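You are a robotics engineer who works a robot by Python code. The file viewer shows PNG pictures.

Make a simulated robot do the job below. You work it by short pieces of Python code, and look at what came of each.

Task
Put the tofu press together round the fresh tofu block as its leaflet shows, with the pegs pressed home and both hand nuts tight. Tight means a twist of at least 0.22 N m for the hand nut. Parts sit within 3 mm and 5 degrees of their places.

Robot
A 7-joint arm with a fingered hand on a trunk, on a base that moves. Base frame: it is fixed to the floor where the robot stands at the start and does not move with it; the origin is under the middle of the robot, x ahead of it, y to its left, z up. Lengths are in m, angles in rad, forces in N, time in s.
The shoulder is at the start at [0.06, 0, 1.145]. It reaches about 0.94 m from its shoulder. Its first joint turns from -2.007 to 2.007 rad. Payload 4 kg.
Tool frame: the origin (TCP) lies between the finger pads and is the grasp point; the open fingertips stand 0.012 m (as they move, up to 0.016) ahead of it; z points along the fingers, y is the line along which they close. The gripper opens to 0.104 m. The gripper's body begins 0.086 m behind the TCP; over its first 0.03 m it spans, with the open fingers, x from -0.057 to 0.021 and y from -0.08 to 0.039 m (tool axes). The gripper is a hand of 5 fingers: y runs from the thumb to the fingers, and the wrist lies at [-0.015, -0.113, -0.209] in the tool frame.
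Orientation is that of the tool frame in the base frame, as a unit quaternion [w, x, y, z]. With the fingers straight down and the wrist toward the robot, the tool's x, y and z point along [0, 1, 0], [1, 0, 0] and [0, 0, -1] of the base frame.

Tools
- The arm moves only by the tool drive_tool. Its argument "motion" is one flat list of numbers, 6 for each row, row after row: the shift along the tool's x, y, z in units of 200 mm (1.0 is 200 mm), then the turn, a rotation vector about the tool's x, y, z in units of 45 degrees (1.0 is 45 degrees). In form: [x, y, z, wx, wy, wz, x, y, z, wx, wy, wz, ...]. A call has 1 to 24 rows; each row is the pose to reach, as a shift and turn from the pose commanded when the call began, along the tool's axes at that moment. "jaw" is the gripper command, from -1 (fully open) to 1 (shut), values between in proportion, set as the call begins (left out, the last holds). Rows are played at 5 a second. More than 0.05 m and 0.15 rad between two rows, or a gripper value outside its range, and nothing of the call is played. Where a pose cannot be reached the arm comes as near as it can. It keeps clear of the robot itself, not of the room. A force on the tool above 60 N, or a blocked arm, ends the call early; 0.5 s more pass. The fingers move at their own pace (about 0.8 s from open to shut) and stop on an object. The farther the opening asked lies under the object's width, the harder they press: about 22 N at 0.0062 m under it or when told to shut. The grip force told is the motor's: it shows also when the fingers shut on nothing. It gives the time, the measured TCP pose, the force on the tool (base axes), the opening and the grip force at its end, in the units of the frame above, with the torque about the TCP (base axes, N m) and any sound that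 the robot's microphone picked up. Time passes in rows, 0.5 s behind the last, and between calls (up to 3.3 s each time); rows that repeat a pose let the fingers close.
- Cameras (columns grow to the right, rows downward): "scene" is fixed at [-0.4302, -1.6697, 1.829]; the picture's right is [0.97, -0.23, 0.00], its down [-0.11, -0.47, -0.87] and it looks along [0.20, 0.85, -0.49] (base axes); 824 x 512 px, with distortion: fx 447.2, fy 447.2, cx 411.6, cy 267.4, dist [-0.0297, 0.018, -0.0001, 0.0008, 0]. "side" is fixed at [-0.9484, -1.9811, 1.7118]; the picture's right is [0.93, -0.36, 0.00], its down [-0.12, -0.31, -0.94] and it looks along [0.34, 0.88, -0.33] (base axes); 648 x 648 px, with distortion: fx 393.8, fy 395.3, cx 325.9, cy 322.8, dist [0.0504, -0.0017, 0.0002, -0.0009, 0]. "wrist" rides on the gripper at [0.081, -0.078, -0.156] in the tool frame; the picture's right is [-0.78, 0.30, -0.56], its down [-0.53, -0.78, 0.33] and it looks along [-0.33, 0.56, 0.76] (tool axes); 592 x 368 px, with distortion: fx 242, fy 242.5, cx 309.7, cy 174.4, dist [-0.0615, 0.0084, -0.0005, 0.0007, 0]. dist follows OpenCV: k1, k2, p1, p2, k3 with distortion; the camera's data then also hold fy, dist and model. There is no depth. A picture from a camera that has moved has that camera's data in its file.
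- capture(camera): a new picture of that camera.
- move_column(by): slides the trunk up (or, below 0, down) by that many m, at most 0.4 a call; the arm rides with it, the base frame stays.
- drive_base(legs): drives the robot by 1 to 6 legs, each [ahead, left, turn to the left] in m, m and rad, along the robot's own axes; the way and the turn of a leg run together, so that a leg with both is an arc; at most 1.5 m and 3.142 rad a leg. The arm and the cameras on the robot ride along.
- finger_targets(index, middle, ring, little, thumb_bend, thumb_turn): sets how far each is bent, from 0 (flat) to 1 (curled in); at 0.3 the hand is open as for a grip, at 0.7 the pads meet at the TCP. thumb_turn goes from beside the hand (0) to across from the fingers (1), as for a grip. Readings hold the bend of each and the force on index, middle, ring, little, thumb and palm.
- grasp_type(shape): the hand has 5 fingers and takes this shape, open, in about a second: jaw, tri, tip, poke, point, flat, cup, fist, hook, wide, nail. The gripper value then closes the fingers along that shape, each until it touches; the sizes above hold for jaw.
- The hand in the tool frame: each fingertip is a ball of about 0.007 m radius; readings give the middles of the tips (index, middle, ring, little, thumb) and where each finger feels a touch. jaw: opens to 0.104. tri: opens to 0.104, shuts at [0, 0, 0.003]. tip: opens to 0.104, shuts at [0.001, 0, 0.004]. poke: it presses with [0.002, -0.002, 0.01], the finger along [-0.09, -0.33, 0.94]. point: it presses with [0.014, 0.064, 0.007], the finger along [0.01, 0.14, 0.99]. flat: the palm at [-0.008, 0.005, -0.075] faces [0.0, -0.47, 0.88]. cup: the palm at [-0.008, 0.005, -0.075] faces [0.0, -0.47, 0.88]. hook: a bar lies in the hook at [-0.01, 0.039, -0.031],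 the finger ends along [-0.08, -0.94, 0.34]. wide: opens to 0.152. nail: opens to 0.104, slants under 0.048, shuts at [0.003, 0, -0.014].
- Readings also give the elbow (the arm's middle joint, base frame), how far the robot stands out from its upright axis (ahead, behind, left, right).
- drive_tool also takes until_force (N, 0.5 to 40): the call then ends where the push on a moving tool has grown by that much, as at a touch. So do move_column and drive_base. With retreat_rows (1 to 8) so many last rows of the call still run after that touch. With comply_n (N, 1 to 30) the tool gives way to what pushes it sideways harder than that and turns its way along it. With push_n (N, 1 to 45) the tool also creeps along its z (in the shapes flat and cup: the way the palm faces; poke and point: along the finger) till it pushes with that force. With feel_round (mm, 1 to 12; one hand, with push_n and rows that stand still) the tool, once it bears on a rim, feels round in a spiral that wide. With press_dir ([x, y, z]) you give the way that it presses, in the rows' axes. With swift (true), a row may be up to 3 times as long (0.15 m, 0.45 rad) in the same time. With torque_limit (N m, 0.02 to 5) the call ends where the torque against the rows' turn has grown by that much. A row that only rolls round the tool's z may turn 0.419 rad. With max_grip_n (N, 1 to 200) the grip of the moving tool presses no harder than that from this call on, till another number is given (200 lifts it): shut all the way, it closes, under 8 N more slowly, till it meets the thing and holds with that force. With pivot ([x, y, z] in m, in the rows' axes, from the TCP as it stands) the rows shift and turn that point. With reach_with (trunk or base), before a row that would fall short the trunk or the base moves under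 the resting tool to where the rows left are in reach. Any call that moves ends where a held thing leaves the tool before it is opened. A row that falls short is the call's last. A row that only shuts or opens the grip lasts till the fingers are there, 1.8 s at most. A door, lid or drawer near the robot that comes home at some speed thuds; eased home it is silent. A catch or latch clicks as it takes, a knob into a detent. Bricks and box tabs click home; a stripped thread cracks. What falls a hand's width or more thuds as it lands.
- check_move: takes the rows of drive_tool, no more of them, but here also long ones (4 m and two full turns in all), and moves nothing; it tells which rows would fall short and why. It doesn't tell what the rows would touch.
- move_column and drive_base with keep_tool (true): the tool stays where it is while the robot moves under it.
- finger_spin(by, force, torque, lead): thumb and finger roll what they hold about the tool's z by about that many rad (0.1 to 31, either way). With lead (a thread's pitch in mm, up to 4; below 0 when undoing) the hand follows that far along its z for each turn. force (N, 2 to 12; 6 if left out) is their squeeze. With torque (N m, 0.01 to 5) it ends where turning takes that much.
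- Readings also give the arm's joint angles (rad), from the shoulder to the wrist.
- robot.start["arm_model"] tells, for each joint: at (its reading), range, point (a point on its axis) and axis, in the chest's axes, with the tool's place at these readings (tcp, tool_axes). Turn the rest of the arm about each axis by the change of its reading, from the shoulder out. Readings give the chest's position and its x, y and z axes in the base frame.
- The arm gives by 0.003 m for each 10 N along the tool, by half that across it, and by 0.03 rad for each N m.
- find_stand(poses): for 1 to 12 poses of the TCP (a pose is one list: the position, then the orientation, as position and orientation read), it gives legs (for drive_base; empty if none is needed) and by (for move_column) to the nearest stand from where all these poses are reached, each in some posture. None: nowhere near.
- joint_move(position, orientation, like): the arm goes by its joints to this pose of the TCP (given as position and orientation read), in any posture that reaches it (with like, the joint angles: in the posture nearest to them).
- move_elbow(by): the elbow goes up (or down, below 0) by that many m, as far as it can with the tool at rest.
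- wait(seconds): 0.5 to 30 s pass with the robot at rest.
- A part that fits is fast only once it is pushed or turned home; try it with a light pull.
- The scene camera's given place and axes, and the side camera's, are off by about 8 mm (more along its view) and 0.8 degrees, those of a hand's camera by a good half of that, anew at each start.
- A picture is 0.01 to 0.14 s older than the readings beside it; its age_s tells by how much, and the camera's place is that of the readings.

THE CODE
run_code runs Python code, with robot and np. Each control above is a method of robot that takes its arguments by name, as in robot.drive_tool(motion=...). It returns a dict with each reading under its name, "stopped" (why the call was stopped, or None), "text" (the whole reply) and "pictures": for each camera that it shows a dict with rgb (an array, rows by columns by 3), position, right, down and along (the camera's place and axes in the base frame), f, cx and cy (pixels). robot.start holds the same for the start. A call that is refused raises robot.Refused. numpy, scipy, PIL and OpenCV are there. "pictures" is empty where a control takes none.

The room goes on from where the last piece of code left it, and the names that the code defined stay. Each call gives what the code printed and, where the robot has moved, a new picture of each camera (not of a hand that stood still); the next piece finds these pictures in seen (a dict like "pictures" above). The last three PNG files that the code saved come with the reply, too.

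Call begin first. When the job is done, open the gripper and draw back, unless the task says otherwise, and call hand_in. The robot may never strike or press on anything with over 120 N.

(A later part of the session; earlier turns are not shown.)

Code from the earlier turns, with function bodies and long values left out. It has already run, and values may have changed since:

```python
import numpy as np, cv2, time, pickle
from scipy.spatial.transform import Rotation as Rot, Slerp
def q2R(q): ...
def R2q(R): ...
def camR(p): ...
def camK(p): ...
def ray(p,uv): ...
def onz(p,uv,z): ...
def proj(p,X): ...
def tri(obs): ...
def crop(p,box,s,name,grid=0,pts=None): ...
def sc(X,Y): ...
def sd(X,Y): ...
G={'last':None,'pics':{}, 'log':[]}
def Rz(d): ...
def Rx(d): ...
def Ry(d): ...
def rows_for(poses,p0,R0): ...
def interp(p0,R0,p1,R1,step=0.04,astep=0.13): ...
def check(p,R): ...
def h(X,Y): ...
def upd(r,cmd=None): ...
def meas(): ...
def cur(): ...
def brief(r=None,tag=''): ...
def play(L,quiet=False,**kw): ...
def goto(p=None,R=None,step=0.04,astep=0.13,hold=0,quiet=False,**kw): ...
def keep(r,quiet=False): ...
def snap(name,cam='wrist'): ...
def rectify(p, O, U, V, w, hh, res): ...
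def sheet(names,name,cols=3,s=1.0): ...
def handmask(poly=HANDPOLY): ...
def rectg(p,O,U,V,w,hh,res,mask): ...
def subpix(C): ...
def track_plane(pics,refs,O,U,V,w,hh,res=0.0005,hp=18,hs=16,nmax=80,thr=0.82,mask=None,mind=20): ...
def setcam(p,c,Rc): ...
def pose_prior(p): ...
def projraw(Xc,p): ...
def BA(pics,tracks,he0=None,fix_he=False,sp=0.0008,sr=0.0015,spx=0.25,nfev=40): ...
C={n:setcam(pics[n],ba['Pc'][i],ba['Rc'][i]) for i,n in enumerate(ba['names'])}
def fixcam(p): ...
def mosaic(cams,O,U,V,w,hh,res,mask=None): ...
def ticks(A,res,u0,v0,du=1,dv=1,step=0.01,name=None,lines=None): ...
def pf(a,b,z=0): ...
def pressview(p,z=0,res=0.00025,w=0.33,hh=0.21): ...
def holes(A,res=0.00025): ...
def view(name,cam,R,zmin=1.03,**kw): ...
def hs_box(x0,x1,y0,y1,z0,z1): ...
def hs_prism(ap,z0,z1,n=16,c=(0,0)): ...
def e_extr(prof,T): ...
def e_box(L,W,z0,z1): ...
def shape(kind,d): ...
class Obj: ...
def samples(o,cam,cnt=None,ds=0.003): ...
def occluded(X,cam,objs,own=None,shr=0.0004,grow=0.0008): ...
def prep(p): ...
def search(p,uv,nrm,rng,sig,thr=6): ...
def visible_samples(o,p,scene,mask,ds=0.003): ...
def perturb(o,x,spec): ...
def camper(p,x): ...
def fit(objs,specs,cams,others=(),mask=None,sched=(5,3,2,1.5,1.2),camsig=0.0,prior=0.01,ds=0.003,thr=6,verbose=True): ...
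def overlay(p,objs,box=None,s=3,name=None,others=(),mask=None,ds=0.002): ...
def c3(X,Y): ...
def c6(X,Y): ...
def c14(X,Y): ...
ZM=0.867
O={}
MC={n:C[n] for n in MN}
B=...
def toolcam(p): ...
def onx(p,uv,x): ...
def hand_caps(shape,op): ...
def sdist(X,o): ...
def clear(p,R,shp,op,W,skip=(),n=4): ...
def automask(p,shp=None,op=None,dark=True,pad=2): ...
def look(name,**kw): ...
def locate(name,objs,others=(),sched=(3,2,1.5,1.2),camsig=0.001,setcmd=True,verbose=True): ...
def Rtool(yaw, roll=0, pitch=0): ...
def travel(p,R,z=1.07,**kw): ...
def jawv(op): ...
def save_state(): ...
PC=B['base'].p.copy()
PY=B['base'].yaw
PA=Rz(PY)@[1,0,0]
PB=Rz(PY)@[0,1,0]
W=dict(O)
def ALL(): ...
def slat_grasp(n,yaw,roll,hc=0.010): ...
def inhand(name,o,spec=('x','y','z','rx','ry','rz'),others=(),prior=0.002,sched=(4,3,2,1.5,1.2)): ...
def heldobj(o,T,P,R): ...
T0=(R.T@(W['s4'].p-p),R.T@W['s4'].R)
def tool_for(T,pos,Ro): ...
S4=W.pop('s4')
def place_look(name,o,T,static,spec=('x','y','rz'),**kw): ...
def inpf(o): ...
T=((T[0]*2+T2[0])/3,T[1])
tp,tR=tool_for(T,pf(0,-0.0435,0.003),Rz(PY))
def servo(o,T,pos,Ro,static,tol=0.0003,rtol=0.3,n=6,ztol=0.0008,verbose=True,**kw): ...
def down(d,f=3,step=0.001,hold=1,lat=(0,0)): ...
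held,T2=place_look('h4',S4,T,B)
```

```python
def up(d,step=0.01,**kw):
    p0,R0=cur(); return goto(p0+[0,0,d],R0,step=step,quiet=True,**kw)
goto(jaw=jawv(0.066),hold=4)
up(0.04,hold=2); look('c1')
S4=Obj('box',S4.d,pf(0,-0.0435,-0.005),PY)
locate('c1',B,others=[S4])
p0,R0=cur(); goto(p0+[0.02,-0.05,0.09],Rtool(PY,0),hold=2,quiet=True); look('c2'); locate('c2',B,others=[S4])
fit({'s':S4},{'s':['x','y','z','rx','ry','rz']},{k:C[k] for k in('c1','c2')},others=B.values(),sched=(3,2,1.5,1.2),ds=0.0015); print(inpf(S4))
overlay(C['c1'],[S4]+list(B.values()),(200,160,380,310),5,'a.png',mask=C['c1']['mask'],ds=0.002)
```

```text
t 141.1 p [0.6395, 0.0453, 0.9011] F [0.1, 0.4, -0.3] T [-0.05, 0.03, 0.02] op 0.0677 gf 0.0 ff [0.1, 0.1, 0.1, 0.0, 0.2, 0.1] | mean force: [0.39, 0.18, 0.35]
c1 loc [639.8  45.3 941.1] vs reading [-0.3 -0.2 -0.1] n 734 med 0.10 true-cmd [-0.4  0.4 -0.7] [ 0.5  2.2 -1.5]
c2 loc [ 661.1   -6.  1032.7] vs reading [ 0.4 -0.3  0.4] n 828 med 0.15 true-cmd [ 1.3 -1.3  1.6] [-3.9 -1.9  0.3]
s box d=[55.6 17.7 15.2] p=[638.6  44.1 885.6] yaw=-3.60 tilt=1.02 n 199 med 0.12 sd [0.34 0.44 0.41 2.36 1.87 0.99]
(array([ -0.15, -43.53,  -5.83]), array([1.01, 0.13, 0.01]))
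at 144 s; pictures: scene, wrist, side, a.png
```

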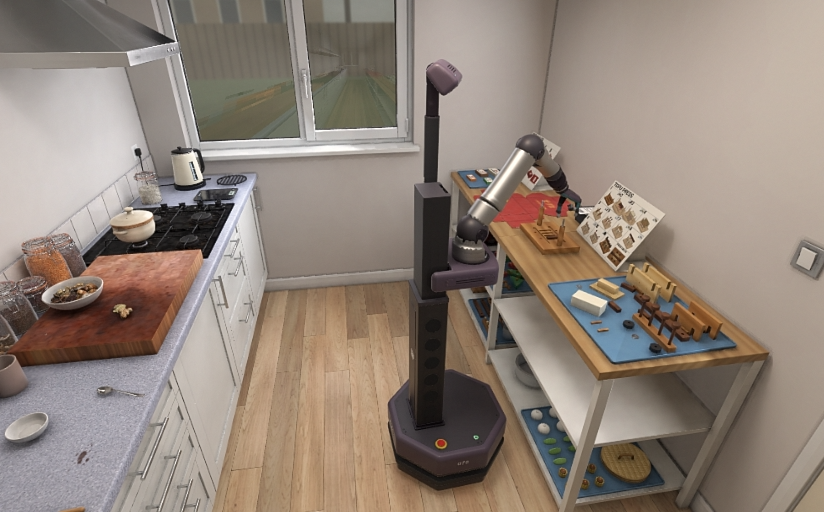

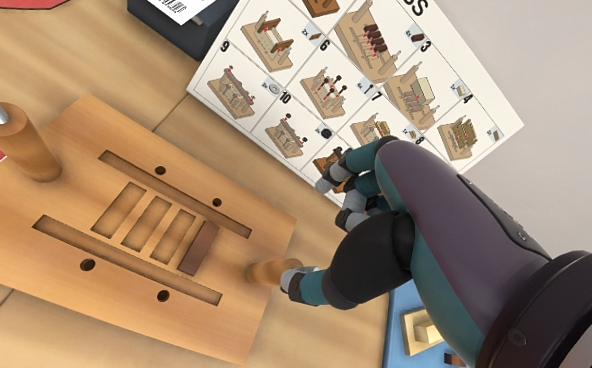

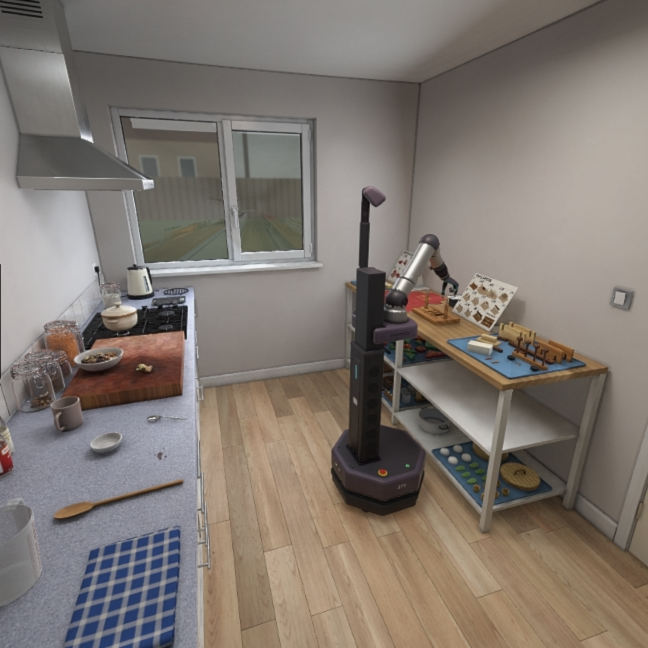

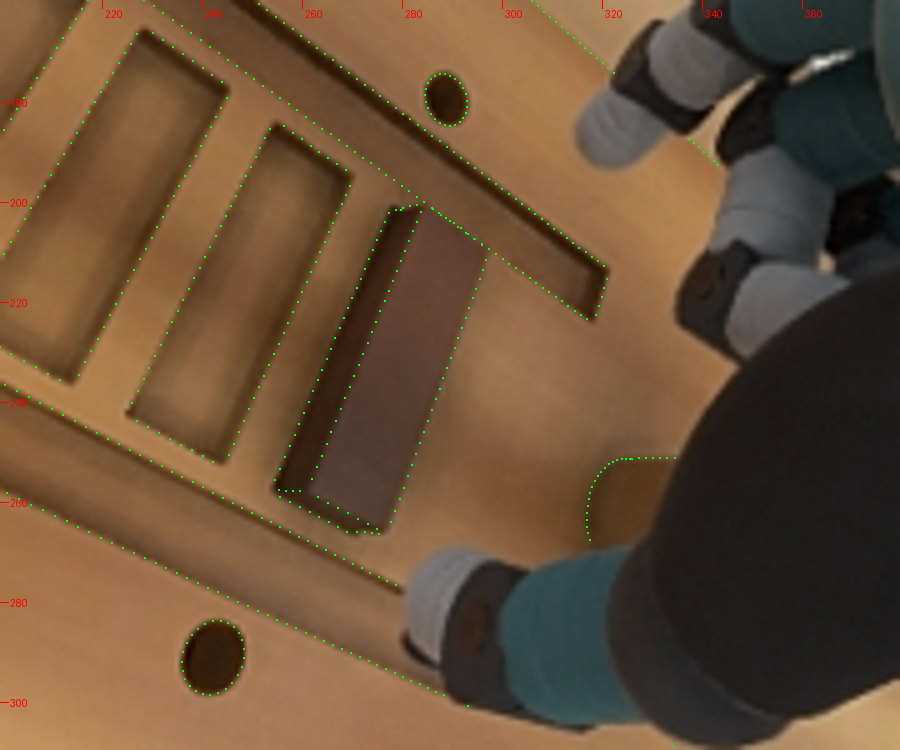

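```python
S4.p=pf(0,-0.0435,-0.0057); S4.R=Rz(PY); W['s4']=S4; B['s4']=S4
def pathclear(p0,R0,p1,R1,skip=(),shp=None,op=None):
    shp=shp or G['last']['shape']; op=G['last']['opening'] if op is None else op
    A=ALL(); mid=(p0+p1)/2; L=np.linalg.norm(p1-p0)/2+0.45
    A={k:o for k,o in A.items() if np.linalg.norm(o.p-mid)<L}
    return min([clear(p,R,shp,op,A,skip,1)[0] for p,R in interp(p0,R0,np.array(p1),R1,0.012,0.1)]) if A else (999,)
def sgoto(p,R=None,skip=(),margin=8,**kw):
    p0,R0=cur(); R=R0 if R is None else R; p=np.array(p,float)
    c=pathclear(p0,R0,p,R,skip)
    assert c[0]>margin,('path too near',c)
    t=check(p,R); assert t.startswith('every row'),t
    r=goto(p,R,**kw); assert not r['stopped'],r['stopped']
    return r
def travel(p,R,z=1.07,skip=(),margin=3,**kw):
    p0,R0=cur()
    if p0[2]<z-0.002: r=goto([p0[0],p0[1],z],R0,quiet=True,step=0.025); assert not r['stopped']
    sgoto([p[0],p[1],max(z,p[2])],R,quiet=True,skip=skip,**kw)
    return sgoto(p,R,quiet=True,step=0.025,hold=1,skip=skip,margin=margin)
def drive(x,y,th=0):
    a=G['last']['robot x, y, heading']; d=Rz(-np.degrees(a[2]))@[x-a[0],y-a[1],0]
    r=upd(robot.drive_base(legs=[[float(d[0]),float(d[1]),float(th-a[2])]])); print('base',r['robot x, y, heading'],r['stopped']); return r
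for n,yaw,rolls in (('s3',W['s3'].yaw,(5,10,15,20)),('s2',W['s2'].yaw+180,(0,-10,-15,-20)),('s1',W['s1'].yaw,(-15,-20,-25)),('s1',W['s1'].yaw+180,(20,30,40))):
    for roll in rolls:
        p,R=slat_grasp(n,yaw,roll); print(n,roll,clear(p,R,'tip',0.066,ALL(),skip=(n,'mat'),n=3),pathclear(p+[0,0,0.012],R,p+[0,0,0.15],R,(n,'mat'),'tip',0.066))
```

```text
s3 5 [(6.7, 'tofu', [-43, 4, -41]), (18.6, 'lid', [0, -48, -8]), (22.1, 'stand', [2, 47, -16])] (22.4, 'p1', [6, 52, -34])
s3 10 [(10.9, 'tofu', [-43, 4, -41]), (17.6, 'lid', [0, -48, -8]), (20.7, 'stand', [3, 48, -20])] (20.2, 'p1', [6, 52, -34])
s3 15 [(15.3, 'tofu', [-43, 4, -41]), (16.7, 'lid', [0, -48, -8]), (19.3, 'stand', [3, 48, -20])] (18.4, 'p1', [6, 52, -34])
s3 20 [(15.7, 'lid', [0, -48, -8]), (17.9, 'stand', [3, 48, -20]), (19.8, 'tofu', [-43, 4, -41])] (17.4, 'p1', [6, 52, -34])
s2 0 [(7.5, 'p1', [0, -26, -81]), (10.4, 'stand', [0, -48, -8]), (19.6, 'bar', [-27, 4, -32])] (10.1, 'p1', [0, -34, -70])
s2 -10 [(12.4, 'stand', [0, -48, -8]), (13.7, 'bar', [-27, 4, -32]), (21.4, 'p1', [0, -28, -77])] (17.3, 'stand', [0, -41, 3])
s2 -15 [(10.7, 'bar', [-27, 4, -32]), (12.5, 'stand', [0, -41, 3]), (25.6, 'we1', [-43, -4, -59])] (17.3, 'stand', [0, -41, 3])
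s2 -20 [(7.5, 'bar', [-27, 4, -32]), (12.5, 'stand', [0, -41, 3]), (18.8, 'we1', [-17, -35, -125])] (17.3, 'stand', [0, -41, 3])
s1 -15 [(0.0, 'rack0', [0, 40, 4]), (5.3, 'wl1', [6, 52, -34]), (13.7, 'bar', [1, 46, -11])] (5.3, 'wl1', [6, 52, -34])
s1 -20 [(-0.0, 'rack0', [0, 40, 4]), (8.3, 'wl1', [6, 52, -34]), (10.8, 'lid', [-43, 1, -47])] (8.3, 'wl1', [6, 52, -34])
s1 -25 [(-0.0, 'rack0', [0, 40, 4]), (5.9, 'lid', [-43, -1, -53]), (8.9, 'wl1', [0, 40, 4])] (8.9, 'wl1', [0, 40, 4])
s1 20 [(-0.6, 'rack0', [0, -41, 3]), (-0.0, 'wl1', [-43, 4, -41]), (9.6, 'bar', [0, -48, -8])] (7.3, 'wl1', [0, -48, -8])
s1 30 [(-0.5, 'rack0', [0, -41, 3]), (8.5, 'wl1', [0, -41, 3]), (8.6, 'bar', [0, -48, -8])] (8.5, 'wl1', [0, -41, 3])
s1 40 [(-0.4, 'rack0', [0, -41, 3]), (7.5, 'bar', [0, -48, -13]), (8.6, 'wl1', [0, -41, 3])] (8.6, 'wl1', [0, -41, 3])
at 144 s; pictures: none, as the robot has not moved
```

```python
def pick_slat(n,yaw,roll,op=0.068,shift=0.0015,hc=0.0098,margin=3):
    o=W[n]; p,R=slat_grasp(n,yaw,roll,hc); p=p+R@[0,shift,0]
    goto(jaw=jawv(op),hold=2,quiet=True)
    travel(p+[0,0,0.035],R,skip=(n,),margin=margin)
    Tn=(R.T@(o.p-p),R.T@o.R)
    look('g'); locate('g',O)
    goto(p+[0,0,0.012],R,step=0.015,quiet=True,hold=1)
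    look('g'); locate('g',O)
    r=goto(p,R,step=0.004,hold=1,until_force=3); assert not r['stopped']
    servo(None,Tn,o.p,o.R,O,tol=0.0007,rtol=0.6,n=2,ztol=0.0005)
    r=goto(jaw=1,max_grip_n=8,hold=6)
    q=look(n+'_a'); rest={k:v for k,v in O.items() if k!=n}; q=locate(n+'_a',rest,others=[o])
    T0=(q['R'].T@(o.p-q['P']),q['R'].T@o.R)
    up(0.04,hold=1); brief()
    q=look(n+'_b'); q=locate(n+'_b',rest)
    held=heldobj(o,T0,q['P'],q['R']); T=inhand(n+'_b',held,spec=('x','y','rz'))
    print('T0',T0[0]*1000,'T',T[0]*1000,Rot.from_matrix(T[1]@T0[1].T).as_rotvec(degrees=True))
    overlay(q,[held],(240,150,380,310),4,'a.png',mask=q['mask'],ds=0.001)
    del O[n]; return W.pop(n),T
def place_slat(o,T,b,yaw):
    tp,tR=tool_for(T,pf(0,b,0.018),Rz(yaw))
    travel(tp,tR)
    held,T2=place_look('h1',o,T,B)
    tp,tR=tool_for(T,pf(0,b,0.004),Rz(yaw)); goto(tp,tR,step=0.004,hold=1,quiet=True)
    servo(o,T,pf(0,b,0.0015),Rz(yaw),B,rtol=0.5)
    down(0.006,f=2.5)
    held,T2=place_look('h4',o,T,B)
    overlay(C['h4'],[held]+list(B.values()),(240,160,380,310),4,'b.png',mask=C['h4']['mask'],ds=0.002)
    return held
S3,T=pick_slat('s3',W['s3'].yaw,15)
held=place_slat(S3,T,-0.0145,PY)
```

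```text
g loc [ 607.9 -503.7  912.5] vs reading [0.8 0.  0.8] n 1297 med 0.17 true-cmd [ 0.3  1.9 -2.8] [4.7 0.2 3.6]
g loc [ 607.7 -506.3  892. ] vs reading [ 0.2 -0.8  0.6] n 1145 med 0.17 true-cmd [ 0.1 -0.6 -0.3] [ 5.2  0.8 -3.5]
 t 153.5 p [0.6082, -0.5049, 0.8799] F [-0.4, 0.4, -0.8] T [0.01, -0.02, -0.02] op 0.0694 gf 0.1 ff [0.0, 0.0, 0.1, 0.1, 0.0, 0.0] | 
  servo 0 v8 err mm [ 0.22 -0.27  0.37] deg [-0.36 -0.27  0.14] F [-0.4, 0.4, -0.8]
 t 155.9 p [0.6072, -0.5038, 0.8797] F [-0.7, -0.9, 2.0] T [-0.02, 0.01, -0.01] op 0.0498 gf 8.1 ff [7.4, 0.0, 0.0, 0.0, 7.2, 0.0] | mean force: [0.03, -0.04, 0.25] ; touch: [[0.001, 0.0258, 0.0038], -, -, -, [-0.0005, -0.0298, 0.0022]]
s3_a loc [ 607.7 -505.7  879.8] vs reading [ 0.6 -1.1  0.6] n 1099 med 0.19 true-cmd [-0.1  0.2 -0.8] [-1.2 -1.2 -0.2]
 t 157.3 p [0.6068, -0.5037, 0.92] F [-0.5, 0.3, -0.1] T [0.02, -0.01, 0.02] op 0.0497 gf 8.0 ff [7.3, 0.0, 0.0, 0.1, 7.3, 0.0] | touch: [[-0.0003, 0.0261, 0.0044], -, -, -, [-0.0002, -0.0303, 0.0034]]
s3_b loc [ 607.1 -505.7  920.3] vs reading [-0.3 -0.9  0.6] n 1377 med 0.20 true-cmd [-0.6 -0.1  0.5] [0.9 2.  0.3]
held box d=[55.6 17.7 15.2] p=[ 606.2 -503.   907.5] yaw=-87.66 tilt=0.12 n 96 med 0.20 sd [0.15 0.36 0.85]
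T0 [ 2.2513 -1.5971 12.6789] T [ 2.5058 -2.8374 12.6031] [-0.0897  0.0023 -0.3398]
h1 loc [645.2  74.7 920.6] vs reading [0.  0.6 0.3] n 626 med 0.12 true-cmd [ 1.8  1.  -1.7] [ 4.2  1.2 -3. ]
held box d=[55.6 17.7 15.2] p=[642.5  74.4 907.8] yaw=-3.60 tilt=0.25 n 96 med 0.25 sd [0.4  0.17 0.88]
  dT [ 0.24  0.08 -0.06] [-0.05  0.   -0.18] held in press frame (array([  1.77, -13.06,  16.34]), array([0.24, 0.08, 0.01]))
  servo 0 v9 err mm [-0.07 -0.02  3.94] deg [-0.28  0.15 -0.15] F [-0.4, -0.2, -0.8]
  servo 5 v14 err mm [-0.16 -0.27  0.02] deg [ 0.26 -0.25 -0.15] F [0.1, -0.2, 0.2]
 t 171.8 p [0.6423, 0.0738, 0.9013] F [0.3, -0.4, 1.7] T [0.01, -0.01, -0.03] op 0.0496 gf 8.4 ff [8.2, 0.0, 0.0, 0.0, 7.7, 0.1] | touch: [[-0.0002, 0.0265, 0.0056], -, -, -, [0.0007, -0.0301, 0.0043]] ; stopped in row 7: the force on the tool changed by as much as was asked; the commanded pose now lies on the row's line, as far along as the tool got
h4 loc [642.4  74.1 901.3] vs reading [0.7 0.5 0.4] n 576 med 0.13 
held box d=[55.6 17.7 15.2] p=[639.6  73.8 888.5] yaw=-3.54 tilt=0.39 n 78 med 0.16 sd [0.41 0.19 1.08]
  dT [ 0.24 -0.1  -0.06] [-0.06  0.   -0.23] held in press frame (array([ -1.06, -13.86,  -2.97]), array([ 0.28, -0.28,  0.08]))
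at 172 s; pictures: scene, wrist, side, a.png, b.png
```

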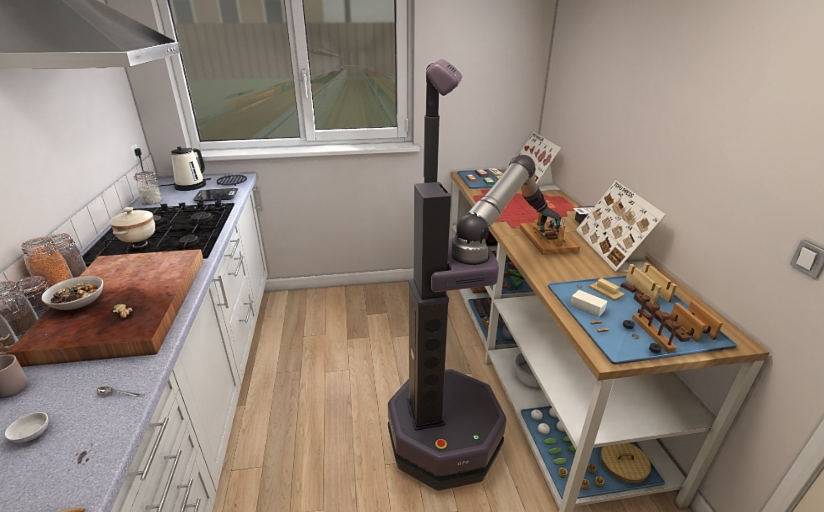

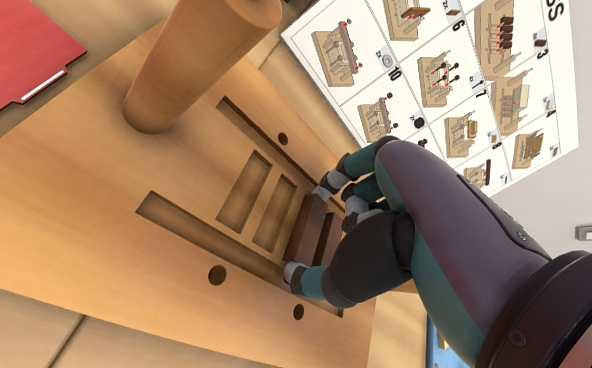

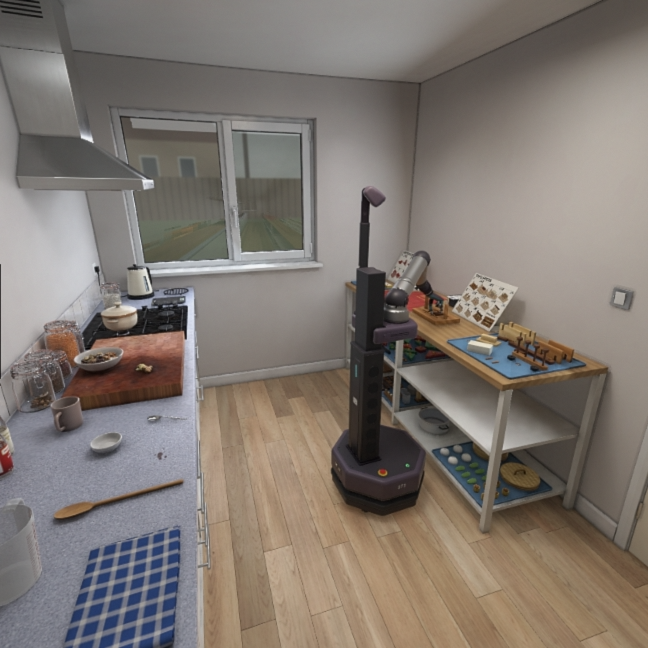

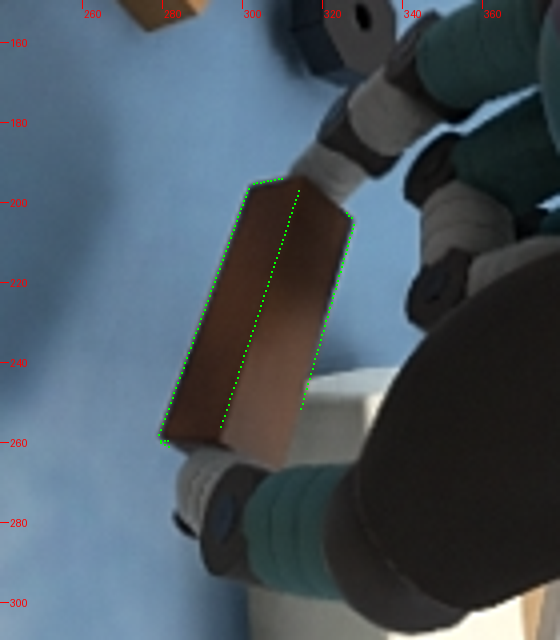

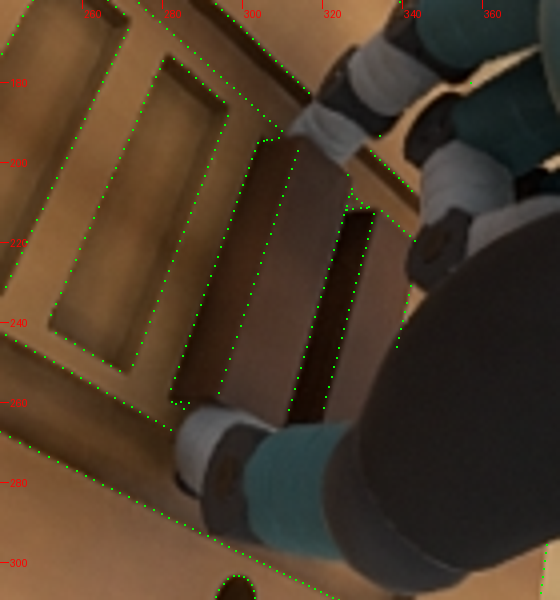

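```python
def release_slat(name,o,b):
    goto(jaw=jawv(0.066),hold=4,quiet=True)
    up(0.04,hold=2); look('c1')
    s=Obj('box',o.d,pf(0,b,-0.0057),PY)
    locate('c1',B,others=[s],verbose=False)
    up(0.09); p0,R0=cur(); sgoto(pf(0.0,-0.07,0.16),Rtool(PY,0),hold=2,quiet=True); look('c2'); locate('c2',B,others=[s],verbose=False)
    fit({'s':s},{'s':['x','y','z','rx','ry','rz']},{k:C[k] for k in('c1','c2')},others=B.values(),sched=(3,2,1.5,1.2),ds=0.0015); print(inpf(s))
    s.p=pf(0,b,-0.0057); s.R=Rz(PY); W[name]=s; B[name]=s
release_slat('s3',S3,-0.0145)
ck=Obj('box',[0.06,0.006,0.012],(0.7683,-0.4218,ZM),-92)
fit({'ck':ck},{'ck':['x','y',0,1,2]},MC,others=list(O.values()),sched=(3,2,1.5,1.2))
ck2=Obj('box',[0.06,0.006,0.012],(0.7594,-0.6708,ZM),-92)
fit({'ck':ck2},{'ck':['x','y',0,1,2]},MC,others=list(O.values()),sched=(3,2,1.5,1.2))
overlay(MC['M14'],[ck,W['s1'],W['wl1']],(40,80,180,160),7,'a.png')
```

```text
s box d=[55.6 17.7 15.2] p=[641.3  73.  885.6] yaw=-2.94 tilt=1.24 n 192 med 0.13 sd [0.32 0.44 0.41 2.11 1.61 1.04]
(array([  0.7 , -14.55,  -5.81]), array([ 1.24, -0.1 ,  0.68]))
ck box d=[59.1  8.6 12.4] p=[ 767.7 -421.7  867. ] yaw=-92.00 tilt=0.00 n 748 med 0.12 sd [0.1  0.19 0.37 0.15 0.26]
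ck box d=[59.4  7.1 13.1] p=[ 758.  -670.9  867. ] yaw=-92.00 tilt=0.00 n 471 med 0.16 sd [0.17 0.35 0.69 0.23 0.37]
at 179 s; pictures: scene, wrist, side, a.png
```

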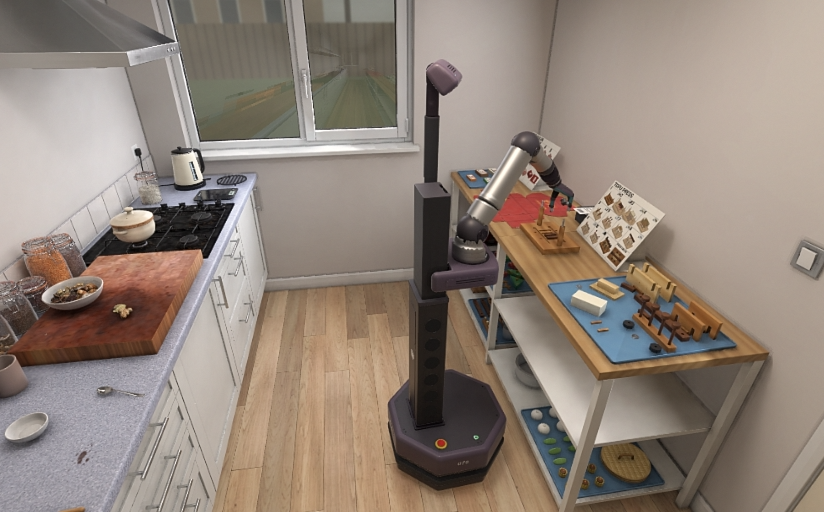

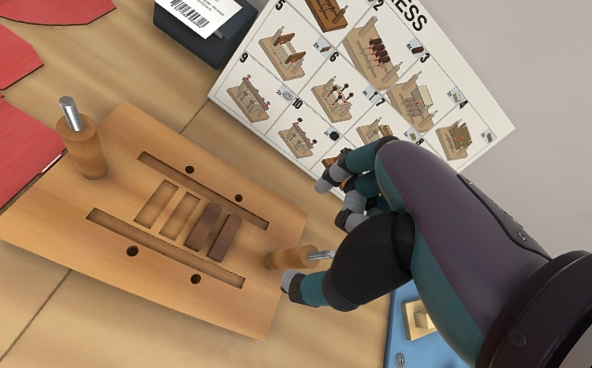

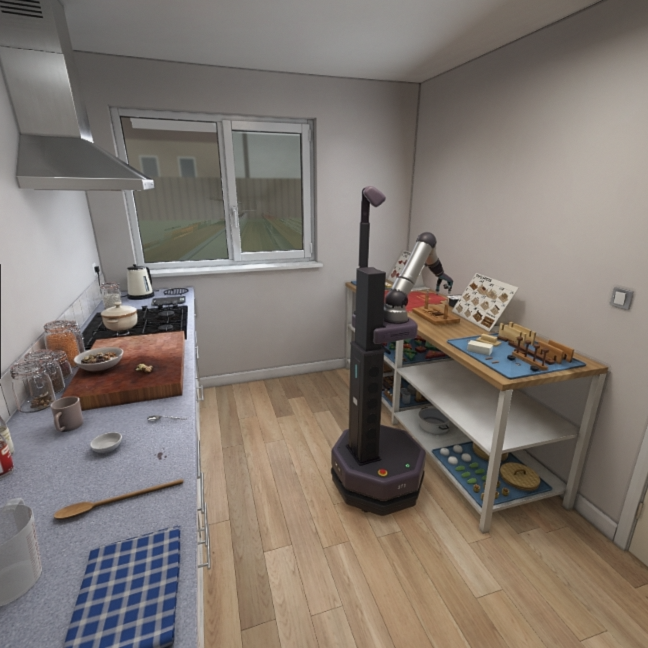

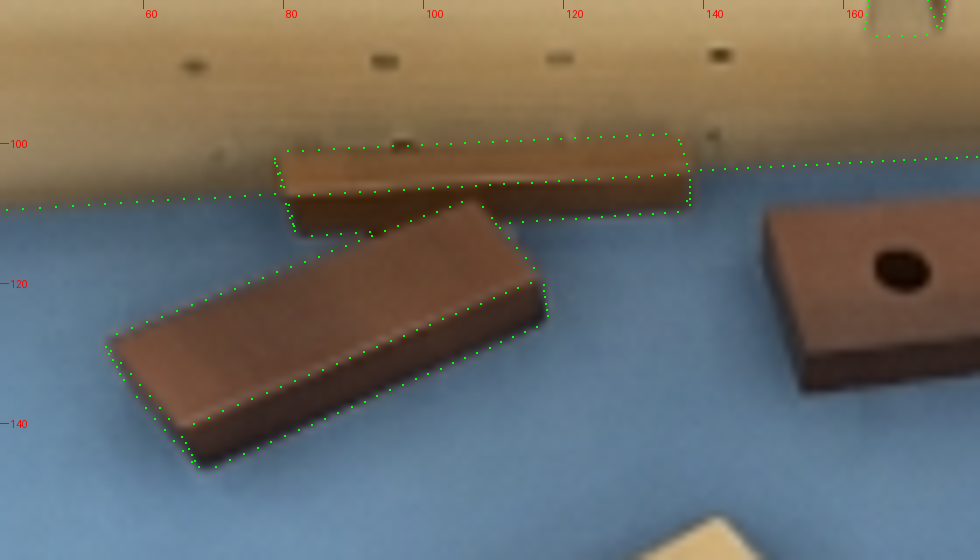

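```python
_sg=slat_grasp
def slat_grasp(n,yaw,roll,hc=0.010):
    p,R=_sg(n,yaw,roll,hc)
    if n=='s1': p=p+W[n].R@[0,-0.0015,0]
    return p,R
yaw=W['s1'].yaw-2
p,R=slat_grasp('s1',yaw,-20,0.0098); print(clear(p,R,'tip',0.066,ALL(),skip=('mat',),n=5)); print(check(p,R)[:200])
tp,tR=tool_for((R.T@(W['s1'].p-p),R.T@W['s1'].R),pf(0,0.0435,-0.003),Rz(PY)); print(clear(tp,tR,'tip',0.066,ALL()),check(tp,tR)[:200])
S1,T=pick_slat('s1',yaw,-20,op=0.0635,shift=0.0003)
held=place_slat(S1,T,0.0435,PY)
```

```text
[(2.7, 'rack0', [0, 40, 4]), (4.7, 's1', [0, 40, 4]), (9.3, 'lid', [-43, 1, -47]), (11.5, 'wl1', [6, 52, -34]), (11.9, 'bar', [1, 46, -11])]
every row is in reach
fingertips at the last pose, as now bent (base frame): [[0.753, -0.433, 0.876], [0.715, -0.399, 0.92], [0.697, -0.402, 0.922], [0.684, -0.405, 0.925], [0.728, -0.356, 0.877]]
[(-1.1, 'base', [0, 40, 4]), (14.2, 's3', [-27, 4, -32]), (22.6, 's4', [-43, 27, -42]), (54.6, 'postR', [-17, -35, -125])] every row is in reach
fingertips at the last pose, as now bent (base frame): [[0.684, 0.126, 0.898], [0.638, 0.104, 0.943], [0.633, 0.087, 0.945], [0.631, 0.073, 0.947], [0.603, 0.133, 0.899]]
g loc [ 739.8 -398.1  913.9] vs reading [-0.1 -1.   0.5] n 1788 med 0.15 true-cmd [ 0.5 -2.5 -1.3] [ 3.2 -2.3  5.6]
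g loc [ 740.1 -394.7  892.3] vs reading [-0.6 -0.3  0.9] n 1819 med 0.14 true-cmd [0.8 0.9 0.1] [ 2.1 -1.  -3.6]
 t 188.3 p [0.7382, -0.3941, 0.8814] F [-1.3, 0.4, -0.8] T [-0.01, -0.05, -0.02] op 0.0647 gf 0.1 ff [0.0, 0.1, 0.1, 0.1, 0.0, 0.0] | 
  servo 0 v15 err mm [-0.94 -0.94  1.21] deg [-0.35  0.09 -0.15] F [-1.3, 0.4, -0.8]
  servo 2 v17 err mm [-0.17  0.38  0.06] deg [0.1  0.13 0.34] F [-0.5, -0.2, -0.1]
 t 191.9 p [0.74, -0.3933, 0.8799] F [0.9, 0.0, -0.4] T [0.01, 0.01, -0.01] op 0.0509 gf 8.0 ff [7.2, 0.1, 0.0, 0.1, 7.4, 0.0] | mean force: [0.17, 0.04, 0.13] ; touch: [[0.0, 0.0295, 0.0037], -, -, -, [-0.0004, -0.0268, 0.003]]
s1_a loc [ 739.1 -395.3  880.4] vs reading [-0.2 -0.9  0.3] n 1776 med 0.14 true-cmd [-0.  -0.   0.1] [ 0.5 -0.  -0.1]
 t 193.2 p [0.7393, -0.3945, 0.9193] F [-0.1, 0.4, 0.1] T [-0.01, -0.01, 0.01] op 0.0507 gf 7.9 ff [7.4, 0.0, 0.1, 0.1, 7.3, 0.0] | touch: [[0.0003, 0.0293, 0.0045], -, -, -, [-0.0001, -0.0261, 0.003]]
s1_b loc [ 739.1 -396.   918.8] vs reading [-0.3 -1.   0.1] n 1705 med 0.13 true-cmd [-0.1 -0.7 -1.6] [-1.1  0.3 -0.4]
held box d=[55.6 17.7 15.2] p=[ 741.8 -394.8  905.4] yaw=-70.43 tilt=0.06 n 101 med 0.58 sd [0.57 1.62 0.88]
T0 [-1.9182  0.0476 13.5455] T [-1.7647 -0.2327 13.6016] [-0.0439  0.0002  0.1214]
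h1 loc [646.7 128.8 923.4] vs reading [ 0.7 -0.   0.1] n 468 med 0.11 true-cmd [2.4 0.9 0.6] [-0.2 -3.8  0.9]
held box d=[55.6 17.7 15.2] p=[647.1 131.5 910. ] yaw=-2.71 tilt=0.22 n 122 med 0.10 sd [0.71 0.11 0.61]
  dT [-0.29  0.4  -0.1 ] [ 0.29  0.   -0.81] held in press frame (array([ 2.76, 44.19, 18.6 ]), array([ 0.  , -0.22,  0.91]))
  servo 0 v18 err mm [-0.76  0.62  2.66] deg [ 0.03 -0.23  0.04] F [0.3, -0.2, -0.3]
  servo 6 v24 err mm [-0.36 -0.55  0.16] deg [-0.   -0.09  0.14] F [0.1, 0.1, 1.3]
 t 208.8 p [0.6449, 0.129, 0.9019] F [-0.3, -0.4, 1.7] T [0.02, -0.03, -0.02] op 0.0507 gf 8.0 ff [8.8, 0.0, 0.0, 0.0, 8.0, 0.0] | touch: [[0.0002, 0.0295, 0.005], -, -, -, [0.0, -0.0268, 0.0035]]
h4 loc [643.5 128.1 901.9] vs reading [-0.2  0.1  0.2] n 431 med 0.12 true-cmd [-0.4  0.7  1.4] [-0.5 -1.4  0.4]
held box d=[55.6 17.7 15.2] p=[644.2 131.2 888.5] yaw=-3.83 tilt=0.18 n 58 med 0.35 sd [0.51 0.26 1.22]
  dT [0.19 0.6  0.07] [-0.13 -0.    0.36] held in press frame (array([-0.12, 43.75, -2.98]), array([-0.02, -0.18, -0.22]))
at 209 s; pictures: scene, wrist, side, a.png, b.png
```

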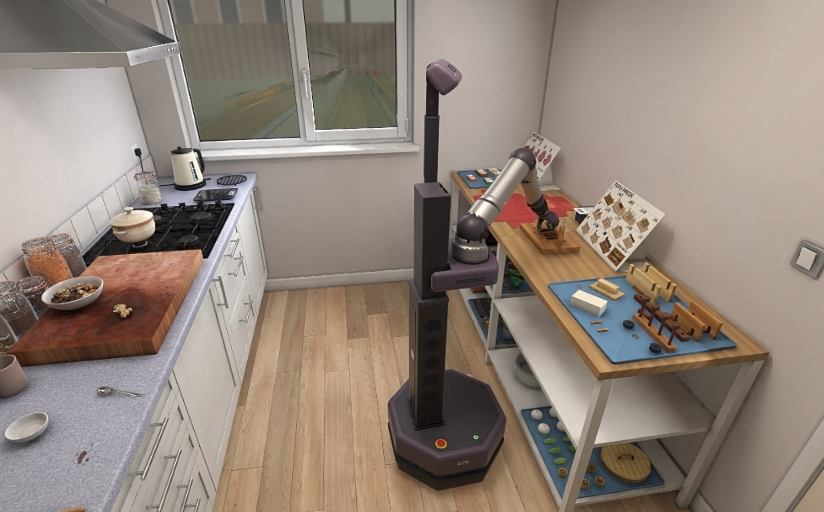

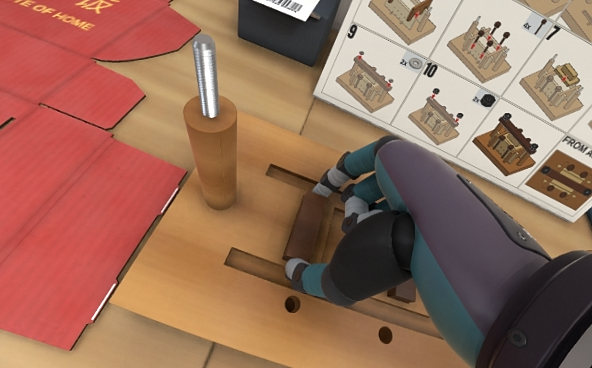

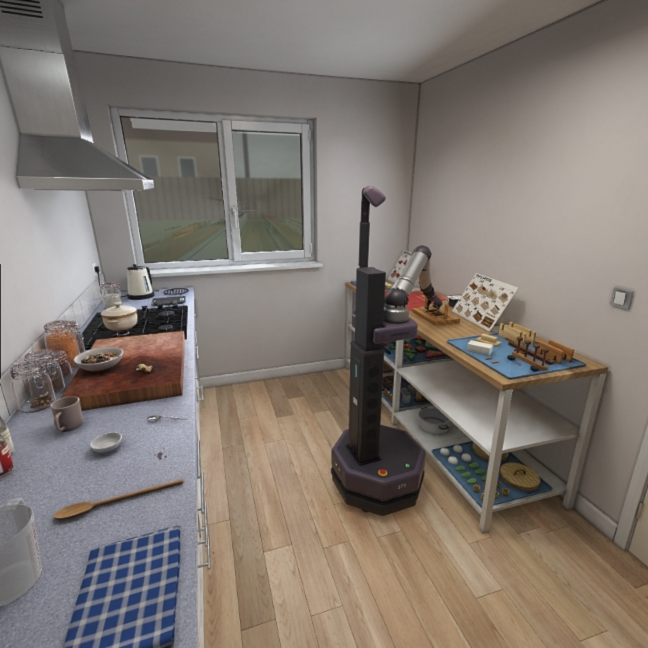

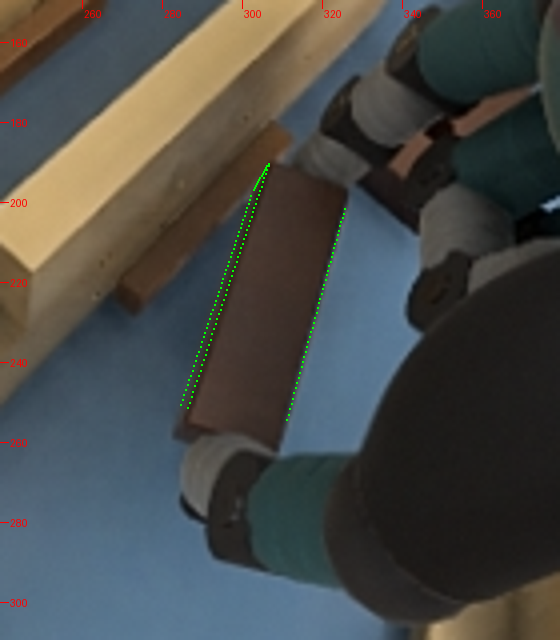

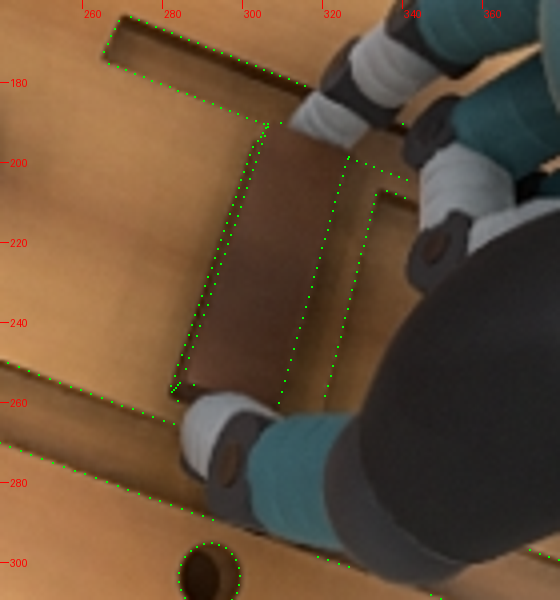

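```python
release_slat('s1',S1,0.0435)
sgoto([0.58,-0.2,1.08],Rtool(20),quiet=True)
drive(0.04,-0.58)
yaw=W['s2'].yaw+180
p,R=slat_grasp('s2',yaw,-10,0.0098); print(check(p+[0,0,0.19],R)[:300]); print(check(p,R)[:300])
```

```text
s box d=[55.6 17.7 15.2] p=[642.9 130.6 887.9] yaw=-3.56 tilt=2.64 n 193 med 0.20 sd [0.71 0.78 1.23 5.31 3.44 0.76]
(array([-1.38, 43.07, -3.51]), array([-1.15,  2.38,  0.05]))
base [0.0397, -0.5813, 0.003] None
every row is in reach
fingertips at the last pose, as now bent (base frame): [[0.686, -0.53, 1.067], [0.701, -0.575, 1.115], [0.719, -0.578, 1.121], [0.73, -0.58, 1.125], [0.682, -0.611, 1.068]]
every row is in reach
fingertips at the last pose, as now bent (base frame): [[0.686, -0.53, 0.877], [0.702, -0.574, 0.925], [0.719, -0.578, 0.931], [0.731, -0.58, 0.935], [0.683, -0.611, 0.878]]
at 220 s; pictures: scene, wrist, side
```

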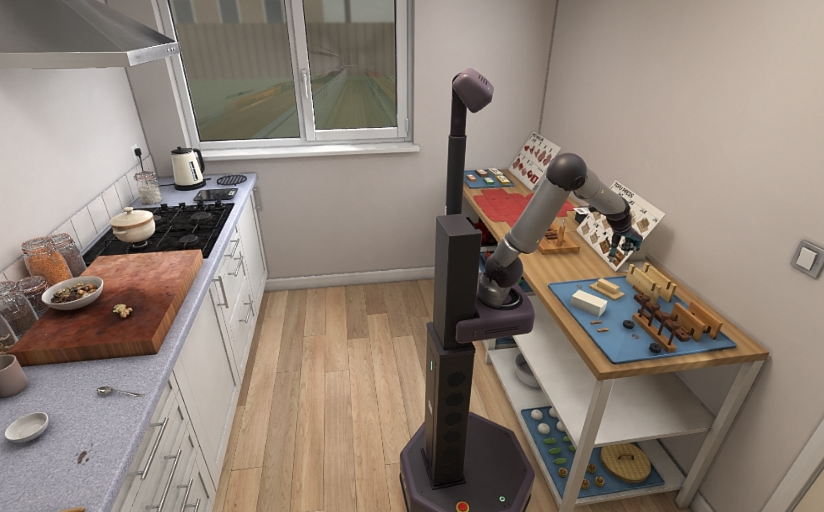

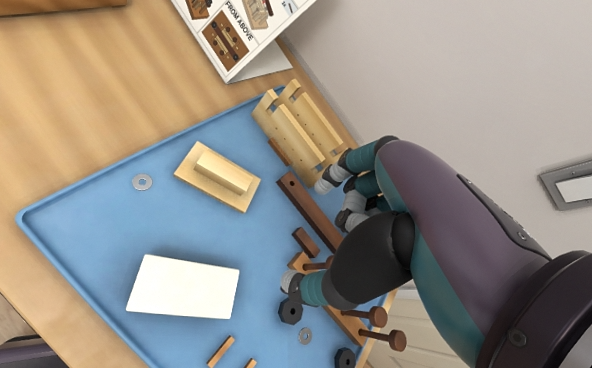

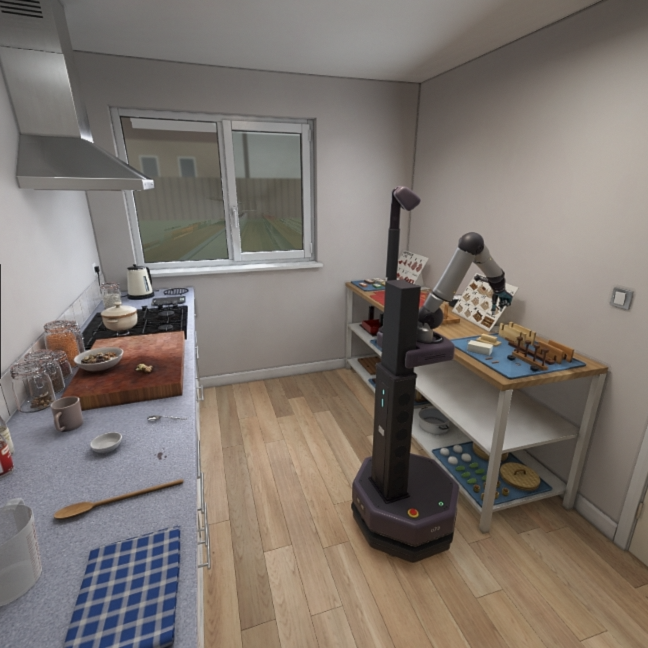

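```python
S2,T=pick_slat('s2',W['s2'].yaw+180,-10,op=0.066,shift=0.001)
p0,R0=cur(); goto([p0[0],p0[1],1.08],R0,step=0.025,quiet=True)
sgoto([0.60,-0.45,1.08],Rtool(PY,-10),quiet=True)
drive(0.05,-0.15)
sgoto(pf(0.05,0.06,0.16),Rtool(PY+30,0),hold=2,quiet=True); look('c3'); locate('c3',{k:v for k,v in B.items() if k!='s1'},others=[B['s1']])
sgoto(pf(-0.06,0.09,0.16),Rtool(PY,0),hold=2,quiet=True); look('c4'); locate('c4',{k:v for k,v in B.items() if k!='s1'},others=[B['s1']])
s=B['s1'].copy(); fit({'s':s},{'s':['x','y','z','rx','ry','rz']},{k:C[k] for k in('c1','c2','c3','c4')},others=[v for k,v in B.items() if k!='s1'],sched=(3,2,1.5,1.2),ds=0.0015); print(inpf(s))
uv=proj(C['c3'],PC)[0].astype(int); overlay(C['c3'],list(B.values()),(uv[0]-70,uv[1]-60,uv[0]+70,uv[1]+60),6,'b.png',mask=C['c3']['mask'],ds=0.003)
```

```text
g loc [ 683.1 -568.9  914.5] vs reading [-0.7  0.6  0.7] n 1185 med 0.16 true-cmd [-1.3  2.2 -0.8] [-0.2  1.4  0.9]
g loc [ 684.6 -571.7  893.6] vs reading [-1.2  0.7  0.5] n 1129 med 0.15 true-cmd [ 0.2 -0.7  1.3] [-2.2 -3.7  0.7]
 t 228.9 p [0.6846, -0.5703, 0.8799] F [-0.3, -1.0, -0.5] T [0.02, 0.0, -0.01] op 0.0666 gf 0.0 ff [0.0, 0.0, 0.1, 0.0, 0.0, 0.1] | 
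  servo 0 v25 err mm [ 0.61  0.07 -0.27] deg [-0.12 -0.21  0.05] F [-0.3, -1.0, -0.5]
 t 231.3 p [0.6845, -0.5705, 0.8798] F [0.0, 0.2, -0.6] T [0.01, -0.02, 0.0] op 0.0497 gf 8.6 ff [7.3, 0.0, 0.0, 0.0, 7.3, 0.0] | mean force: [0.2, 0.02, -0.03] ; touch: [[0.0001, 0.027, 0.0042], -, -, -, [-0.0009, -0.0292, 0.0024]]
s2_a loc [ 684.9 -571.1  879.9] vs reading [ 0.  -0.   0.6] n 1088 med 0.15 true-cmd [-0.  -0.1 -0.1] [-0.2 -0.1 -0.2]
 t 232.7 p [0.6872, -0.5721, 0.9194] F [0.9, 0.8, 0.3] T [-0.01, -0.01, 0.02] op 0.0497 gf 7.9 ff [7.3, 0.0, 0.0, 0.0, 7.3, 0.0] | touch: [[-0.0005, 0.0278, 0.0038], -, -, -, [0.0003, -0.0285, 0.0026]]
s2_b loc [ 686.2 -571.9  919.5] vs reading [-0.6  0.5  0.5] n 1184 med 0.17 true-cmd [ 1.3 -0.9 -0.4] [ 1.3  8.3 -1.3]
held box d=[55.6 17.7 15.2] p=[ 685.2 -573.9  906.6] yaw=-92.62 tilt=0.48 n 86 med 0.49 sd [0.19 0.87 0.89]
T0 [-1.0449 -0.9778 12.962 ] T [-1.3674 -1.9935 12.9048] [ 0.0055 -0.     -0.0302]
base [0.0514, -0.1491, -0.005] None
c3 loc [ 695.3  144.7 1052.8] vs reading [-0.2  0.1 -0.1] n 712 med 0.15 true-cmd [0.1 0.4 1.3] [-1.3 -2.5 -2.4]
c4 loc [ 587.4  179.2 1049.1] vs reading [-0.3 -0.5 -0.4] n 713 med 0.19 true-cmd [ 0.1 -2.  -2.4] [5.3 2.9 0.1]
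s box d=[55.6 17.7 15.2] p=[644.2 130.6 887.5] yaw=-3.53 tilt=1.18 n 354 med 0.20 sd [0.55 0.68 0.67 4.61 2.89 0.68]
(array([-0.02, 43.13, -3.96]), array([-0.62, -1.  ,  0.08]))
at 246 s; pictures: scene, wrist, side, a.png, b.png
```

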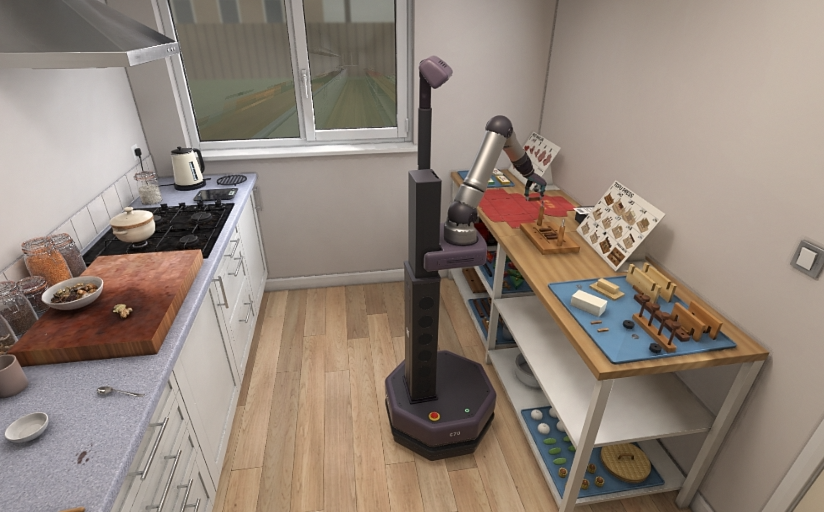

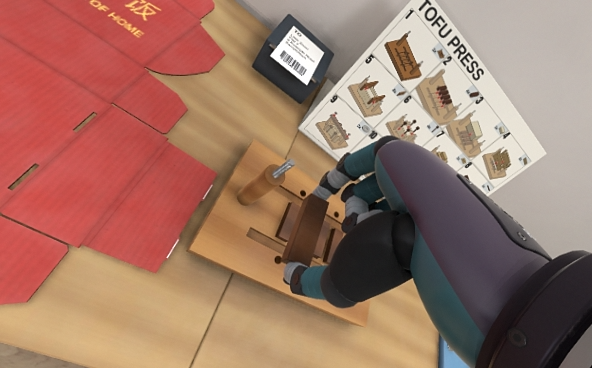

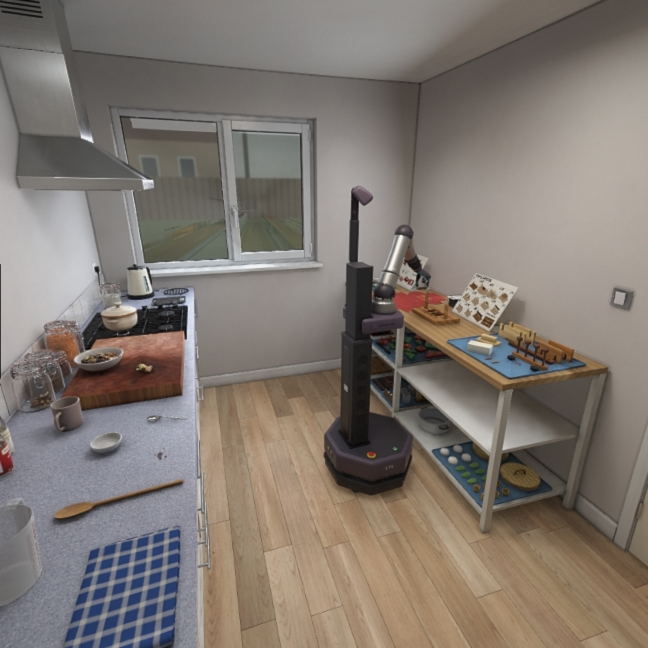

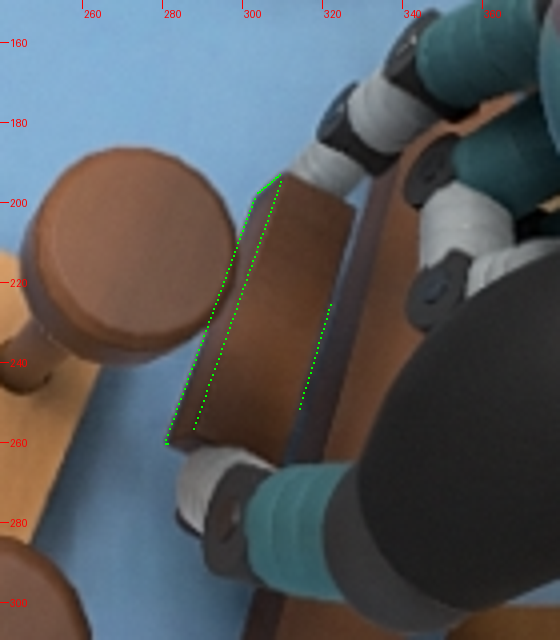

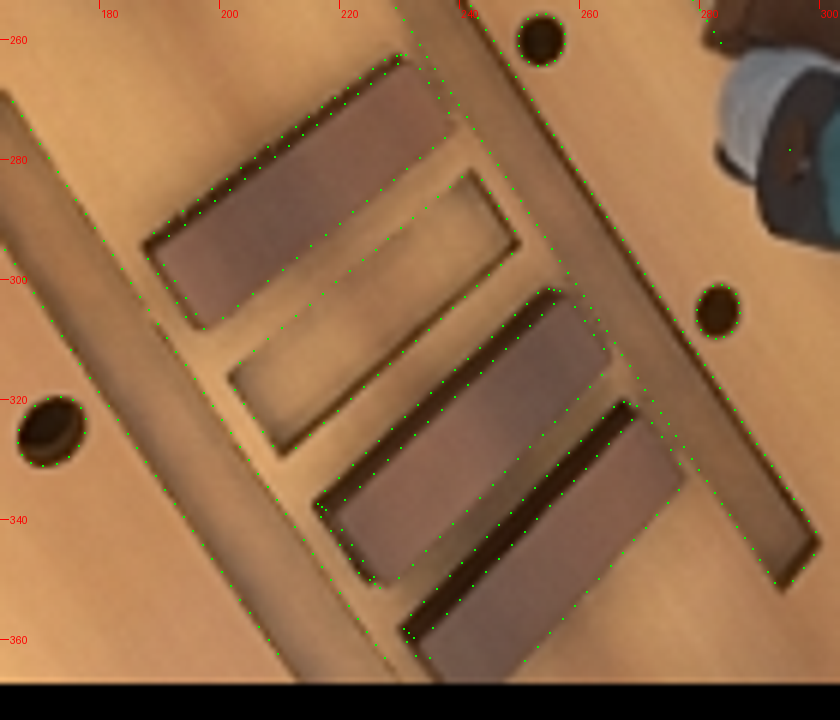

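```python
T=(np.array([-0.0012,-0.0014,0.01293]),T[1])
held=place_slat(S2,T,0.0145,PY)
```

```text
Traceback (most recent call last):
  File "code34", line 3, in <module>
    held=place_slat(S2,T,0.0145,PY)
  File "code29", line 23, in place_slat
    travel(tp,tR)
    ~~~~~~^^^^^^^
  File "code28", line 18, in travel
    sgoto([p[0],p[1],max(z,p[2])],R,quiet=True,skip=skip,**kw)
    ~~~~~^^^^^^^^^^^^^^^^^^^^^^^^^^^^^^^^^^^^^^^^^^^^^^^^^^^^^
  File "code28", line 12, in sgoto
    t=check(p,R); assert t.startswith('every row'),t
                         ~~~~~~~~~~~~^^^^^^^^^^^^^
AssertionError: would fall short: row 1 (row 1: joint 6 at its end (1 is at the shoulder); short by 0.017 m and 0.576 rad; no clear posture reaches the last pose from here; it does with the base 0.1 m ahead and 0.0 to the left; it does with the tool turned by [-0.035, -0.506, 0.087] rad about the base axes; with reach_with the robot looks for a place from which the rows are in reach)
fingertips at the last pose, as now bent (base frame): [[0.611, 0.105, 1.068], [0.645, 0.123, 1.127], [0.647, 0.14, 1.131], [0.65, 0.152, 1.134], [0.677, 0.101, 1.069]]
at 248 s; pictures: scene, wrist, side
```

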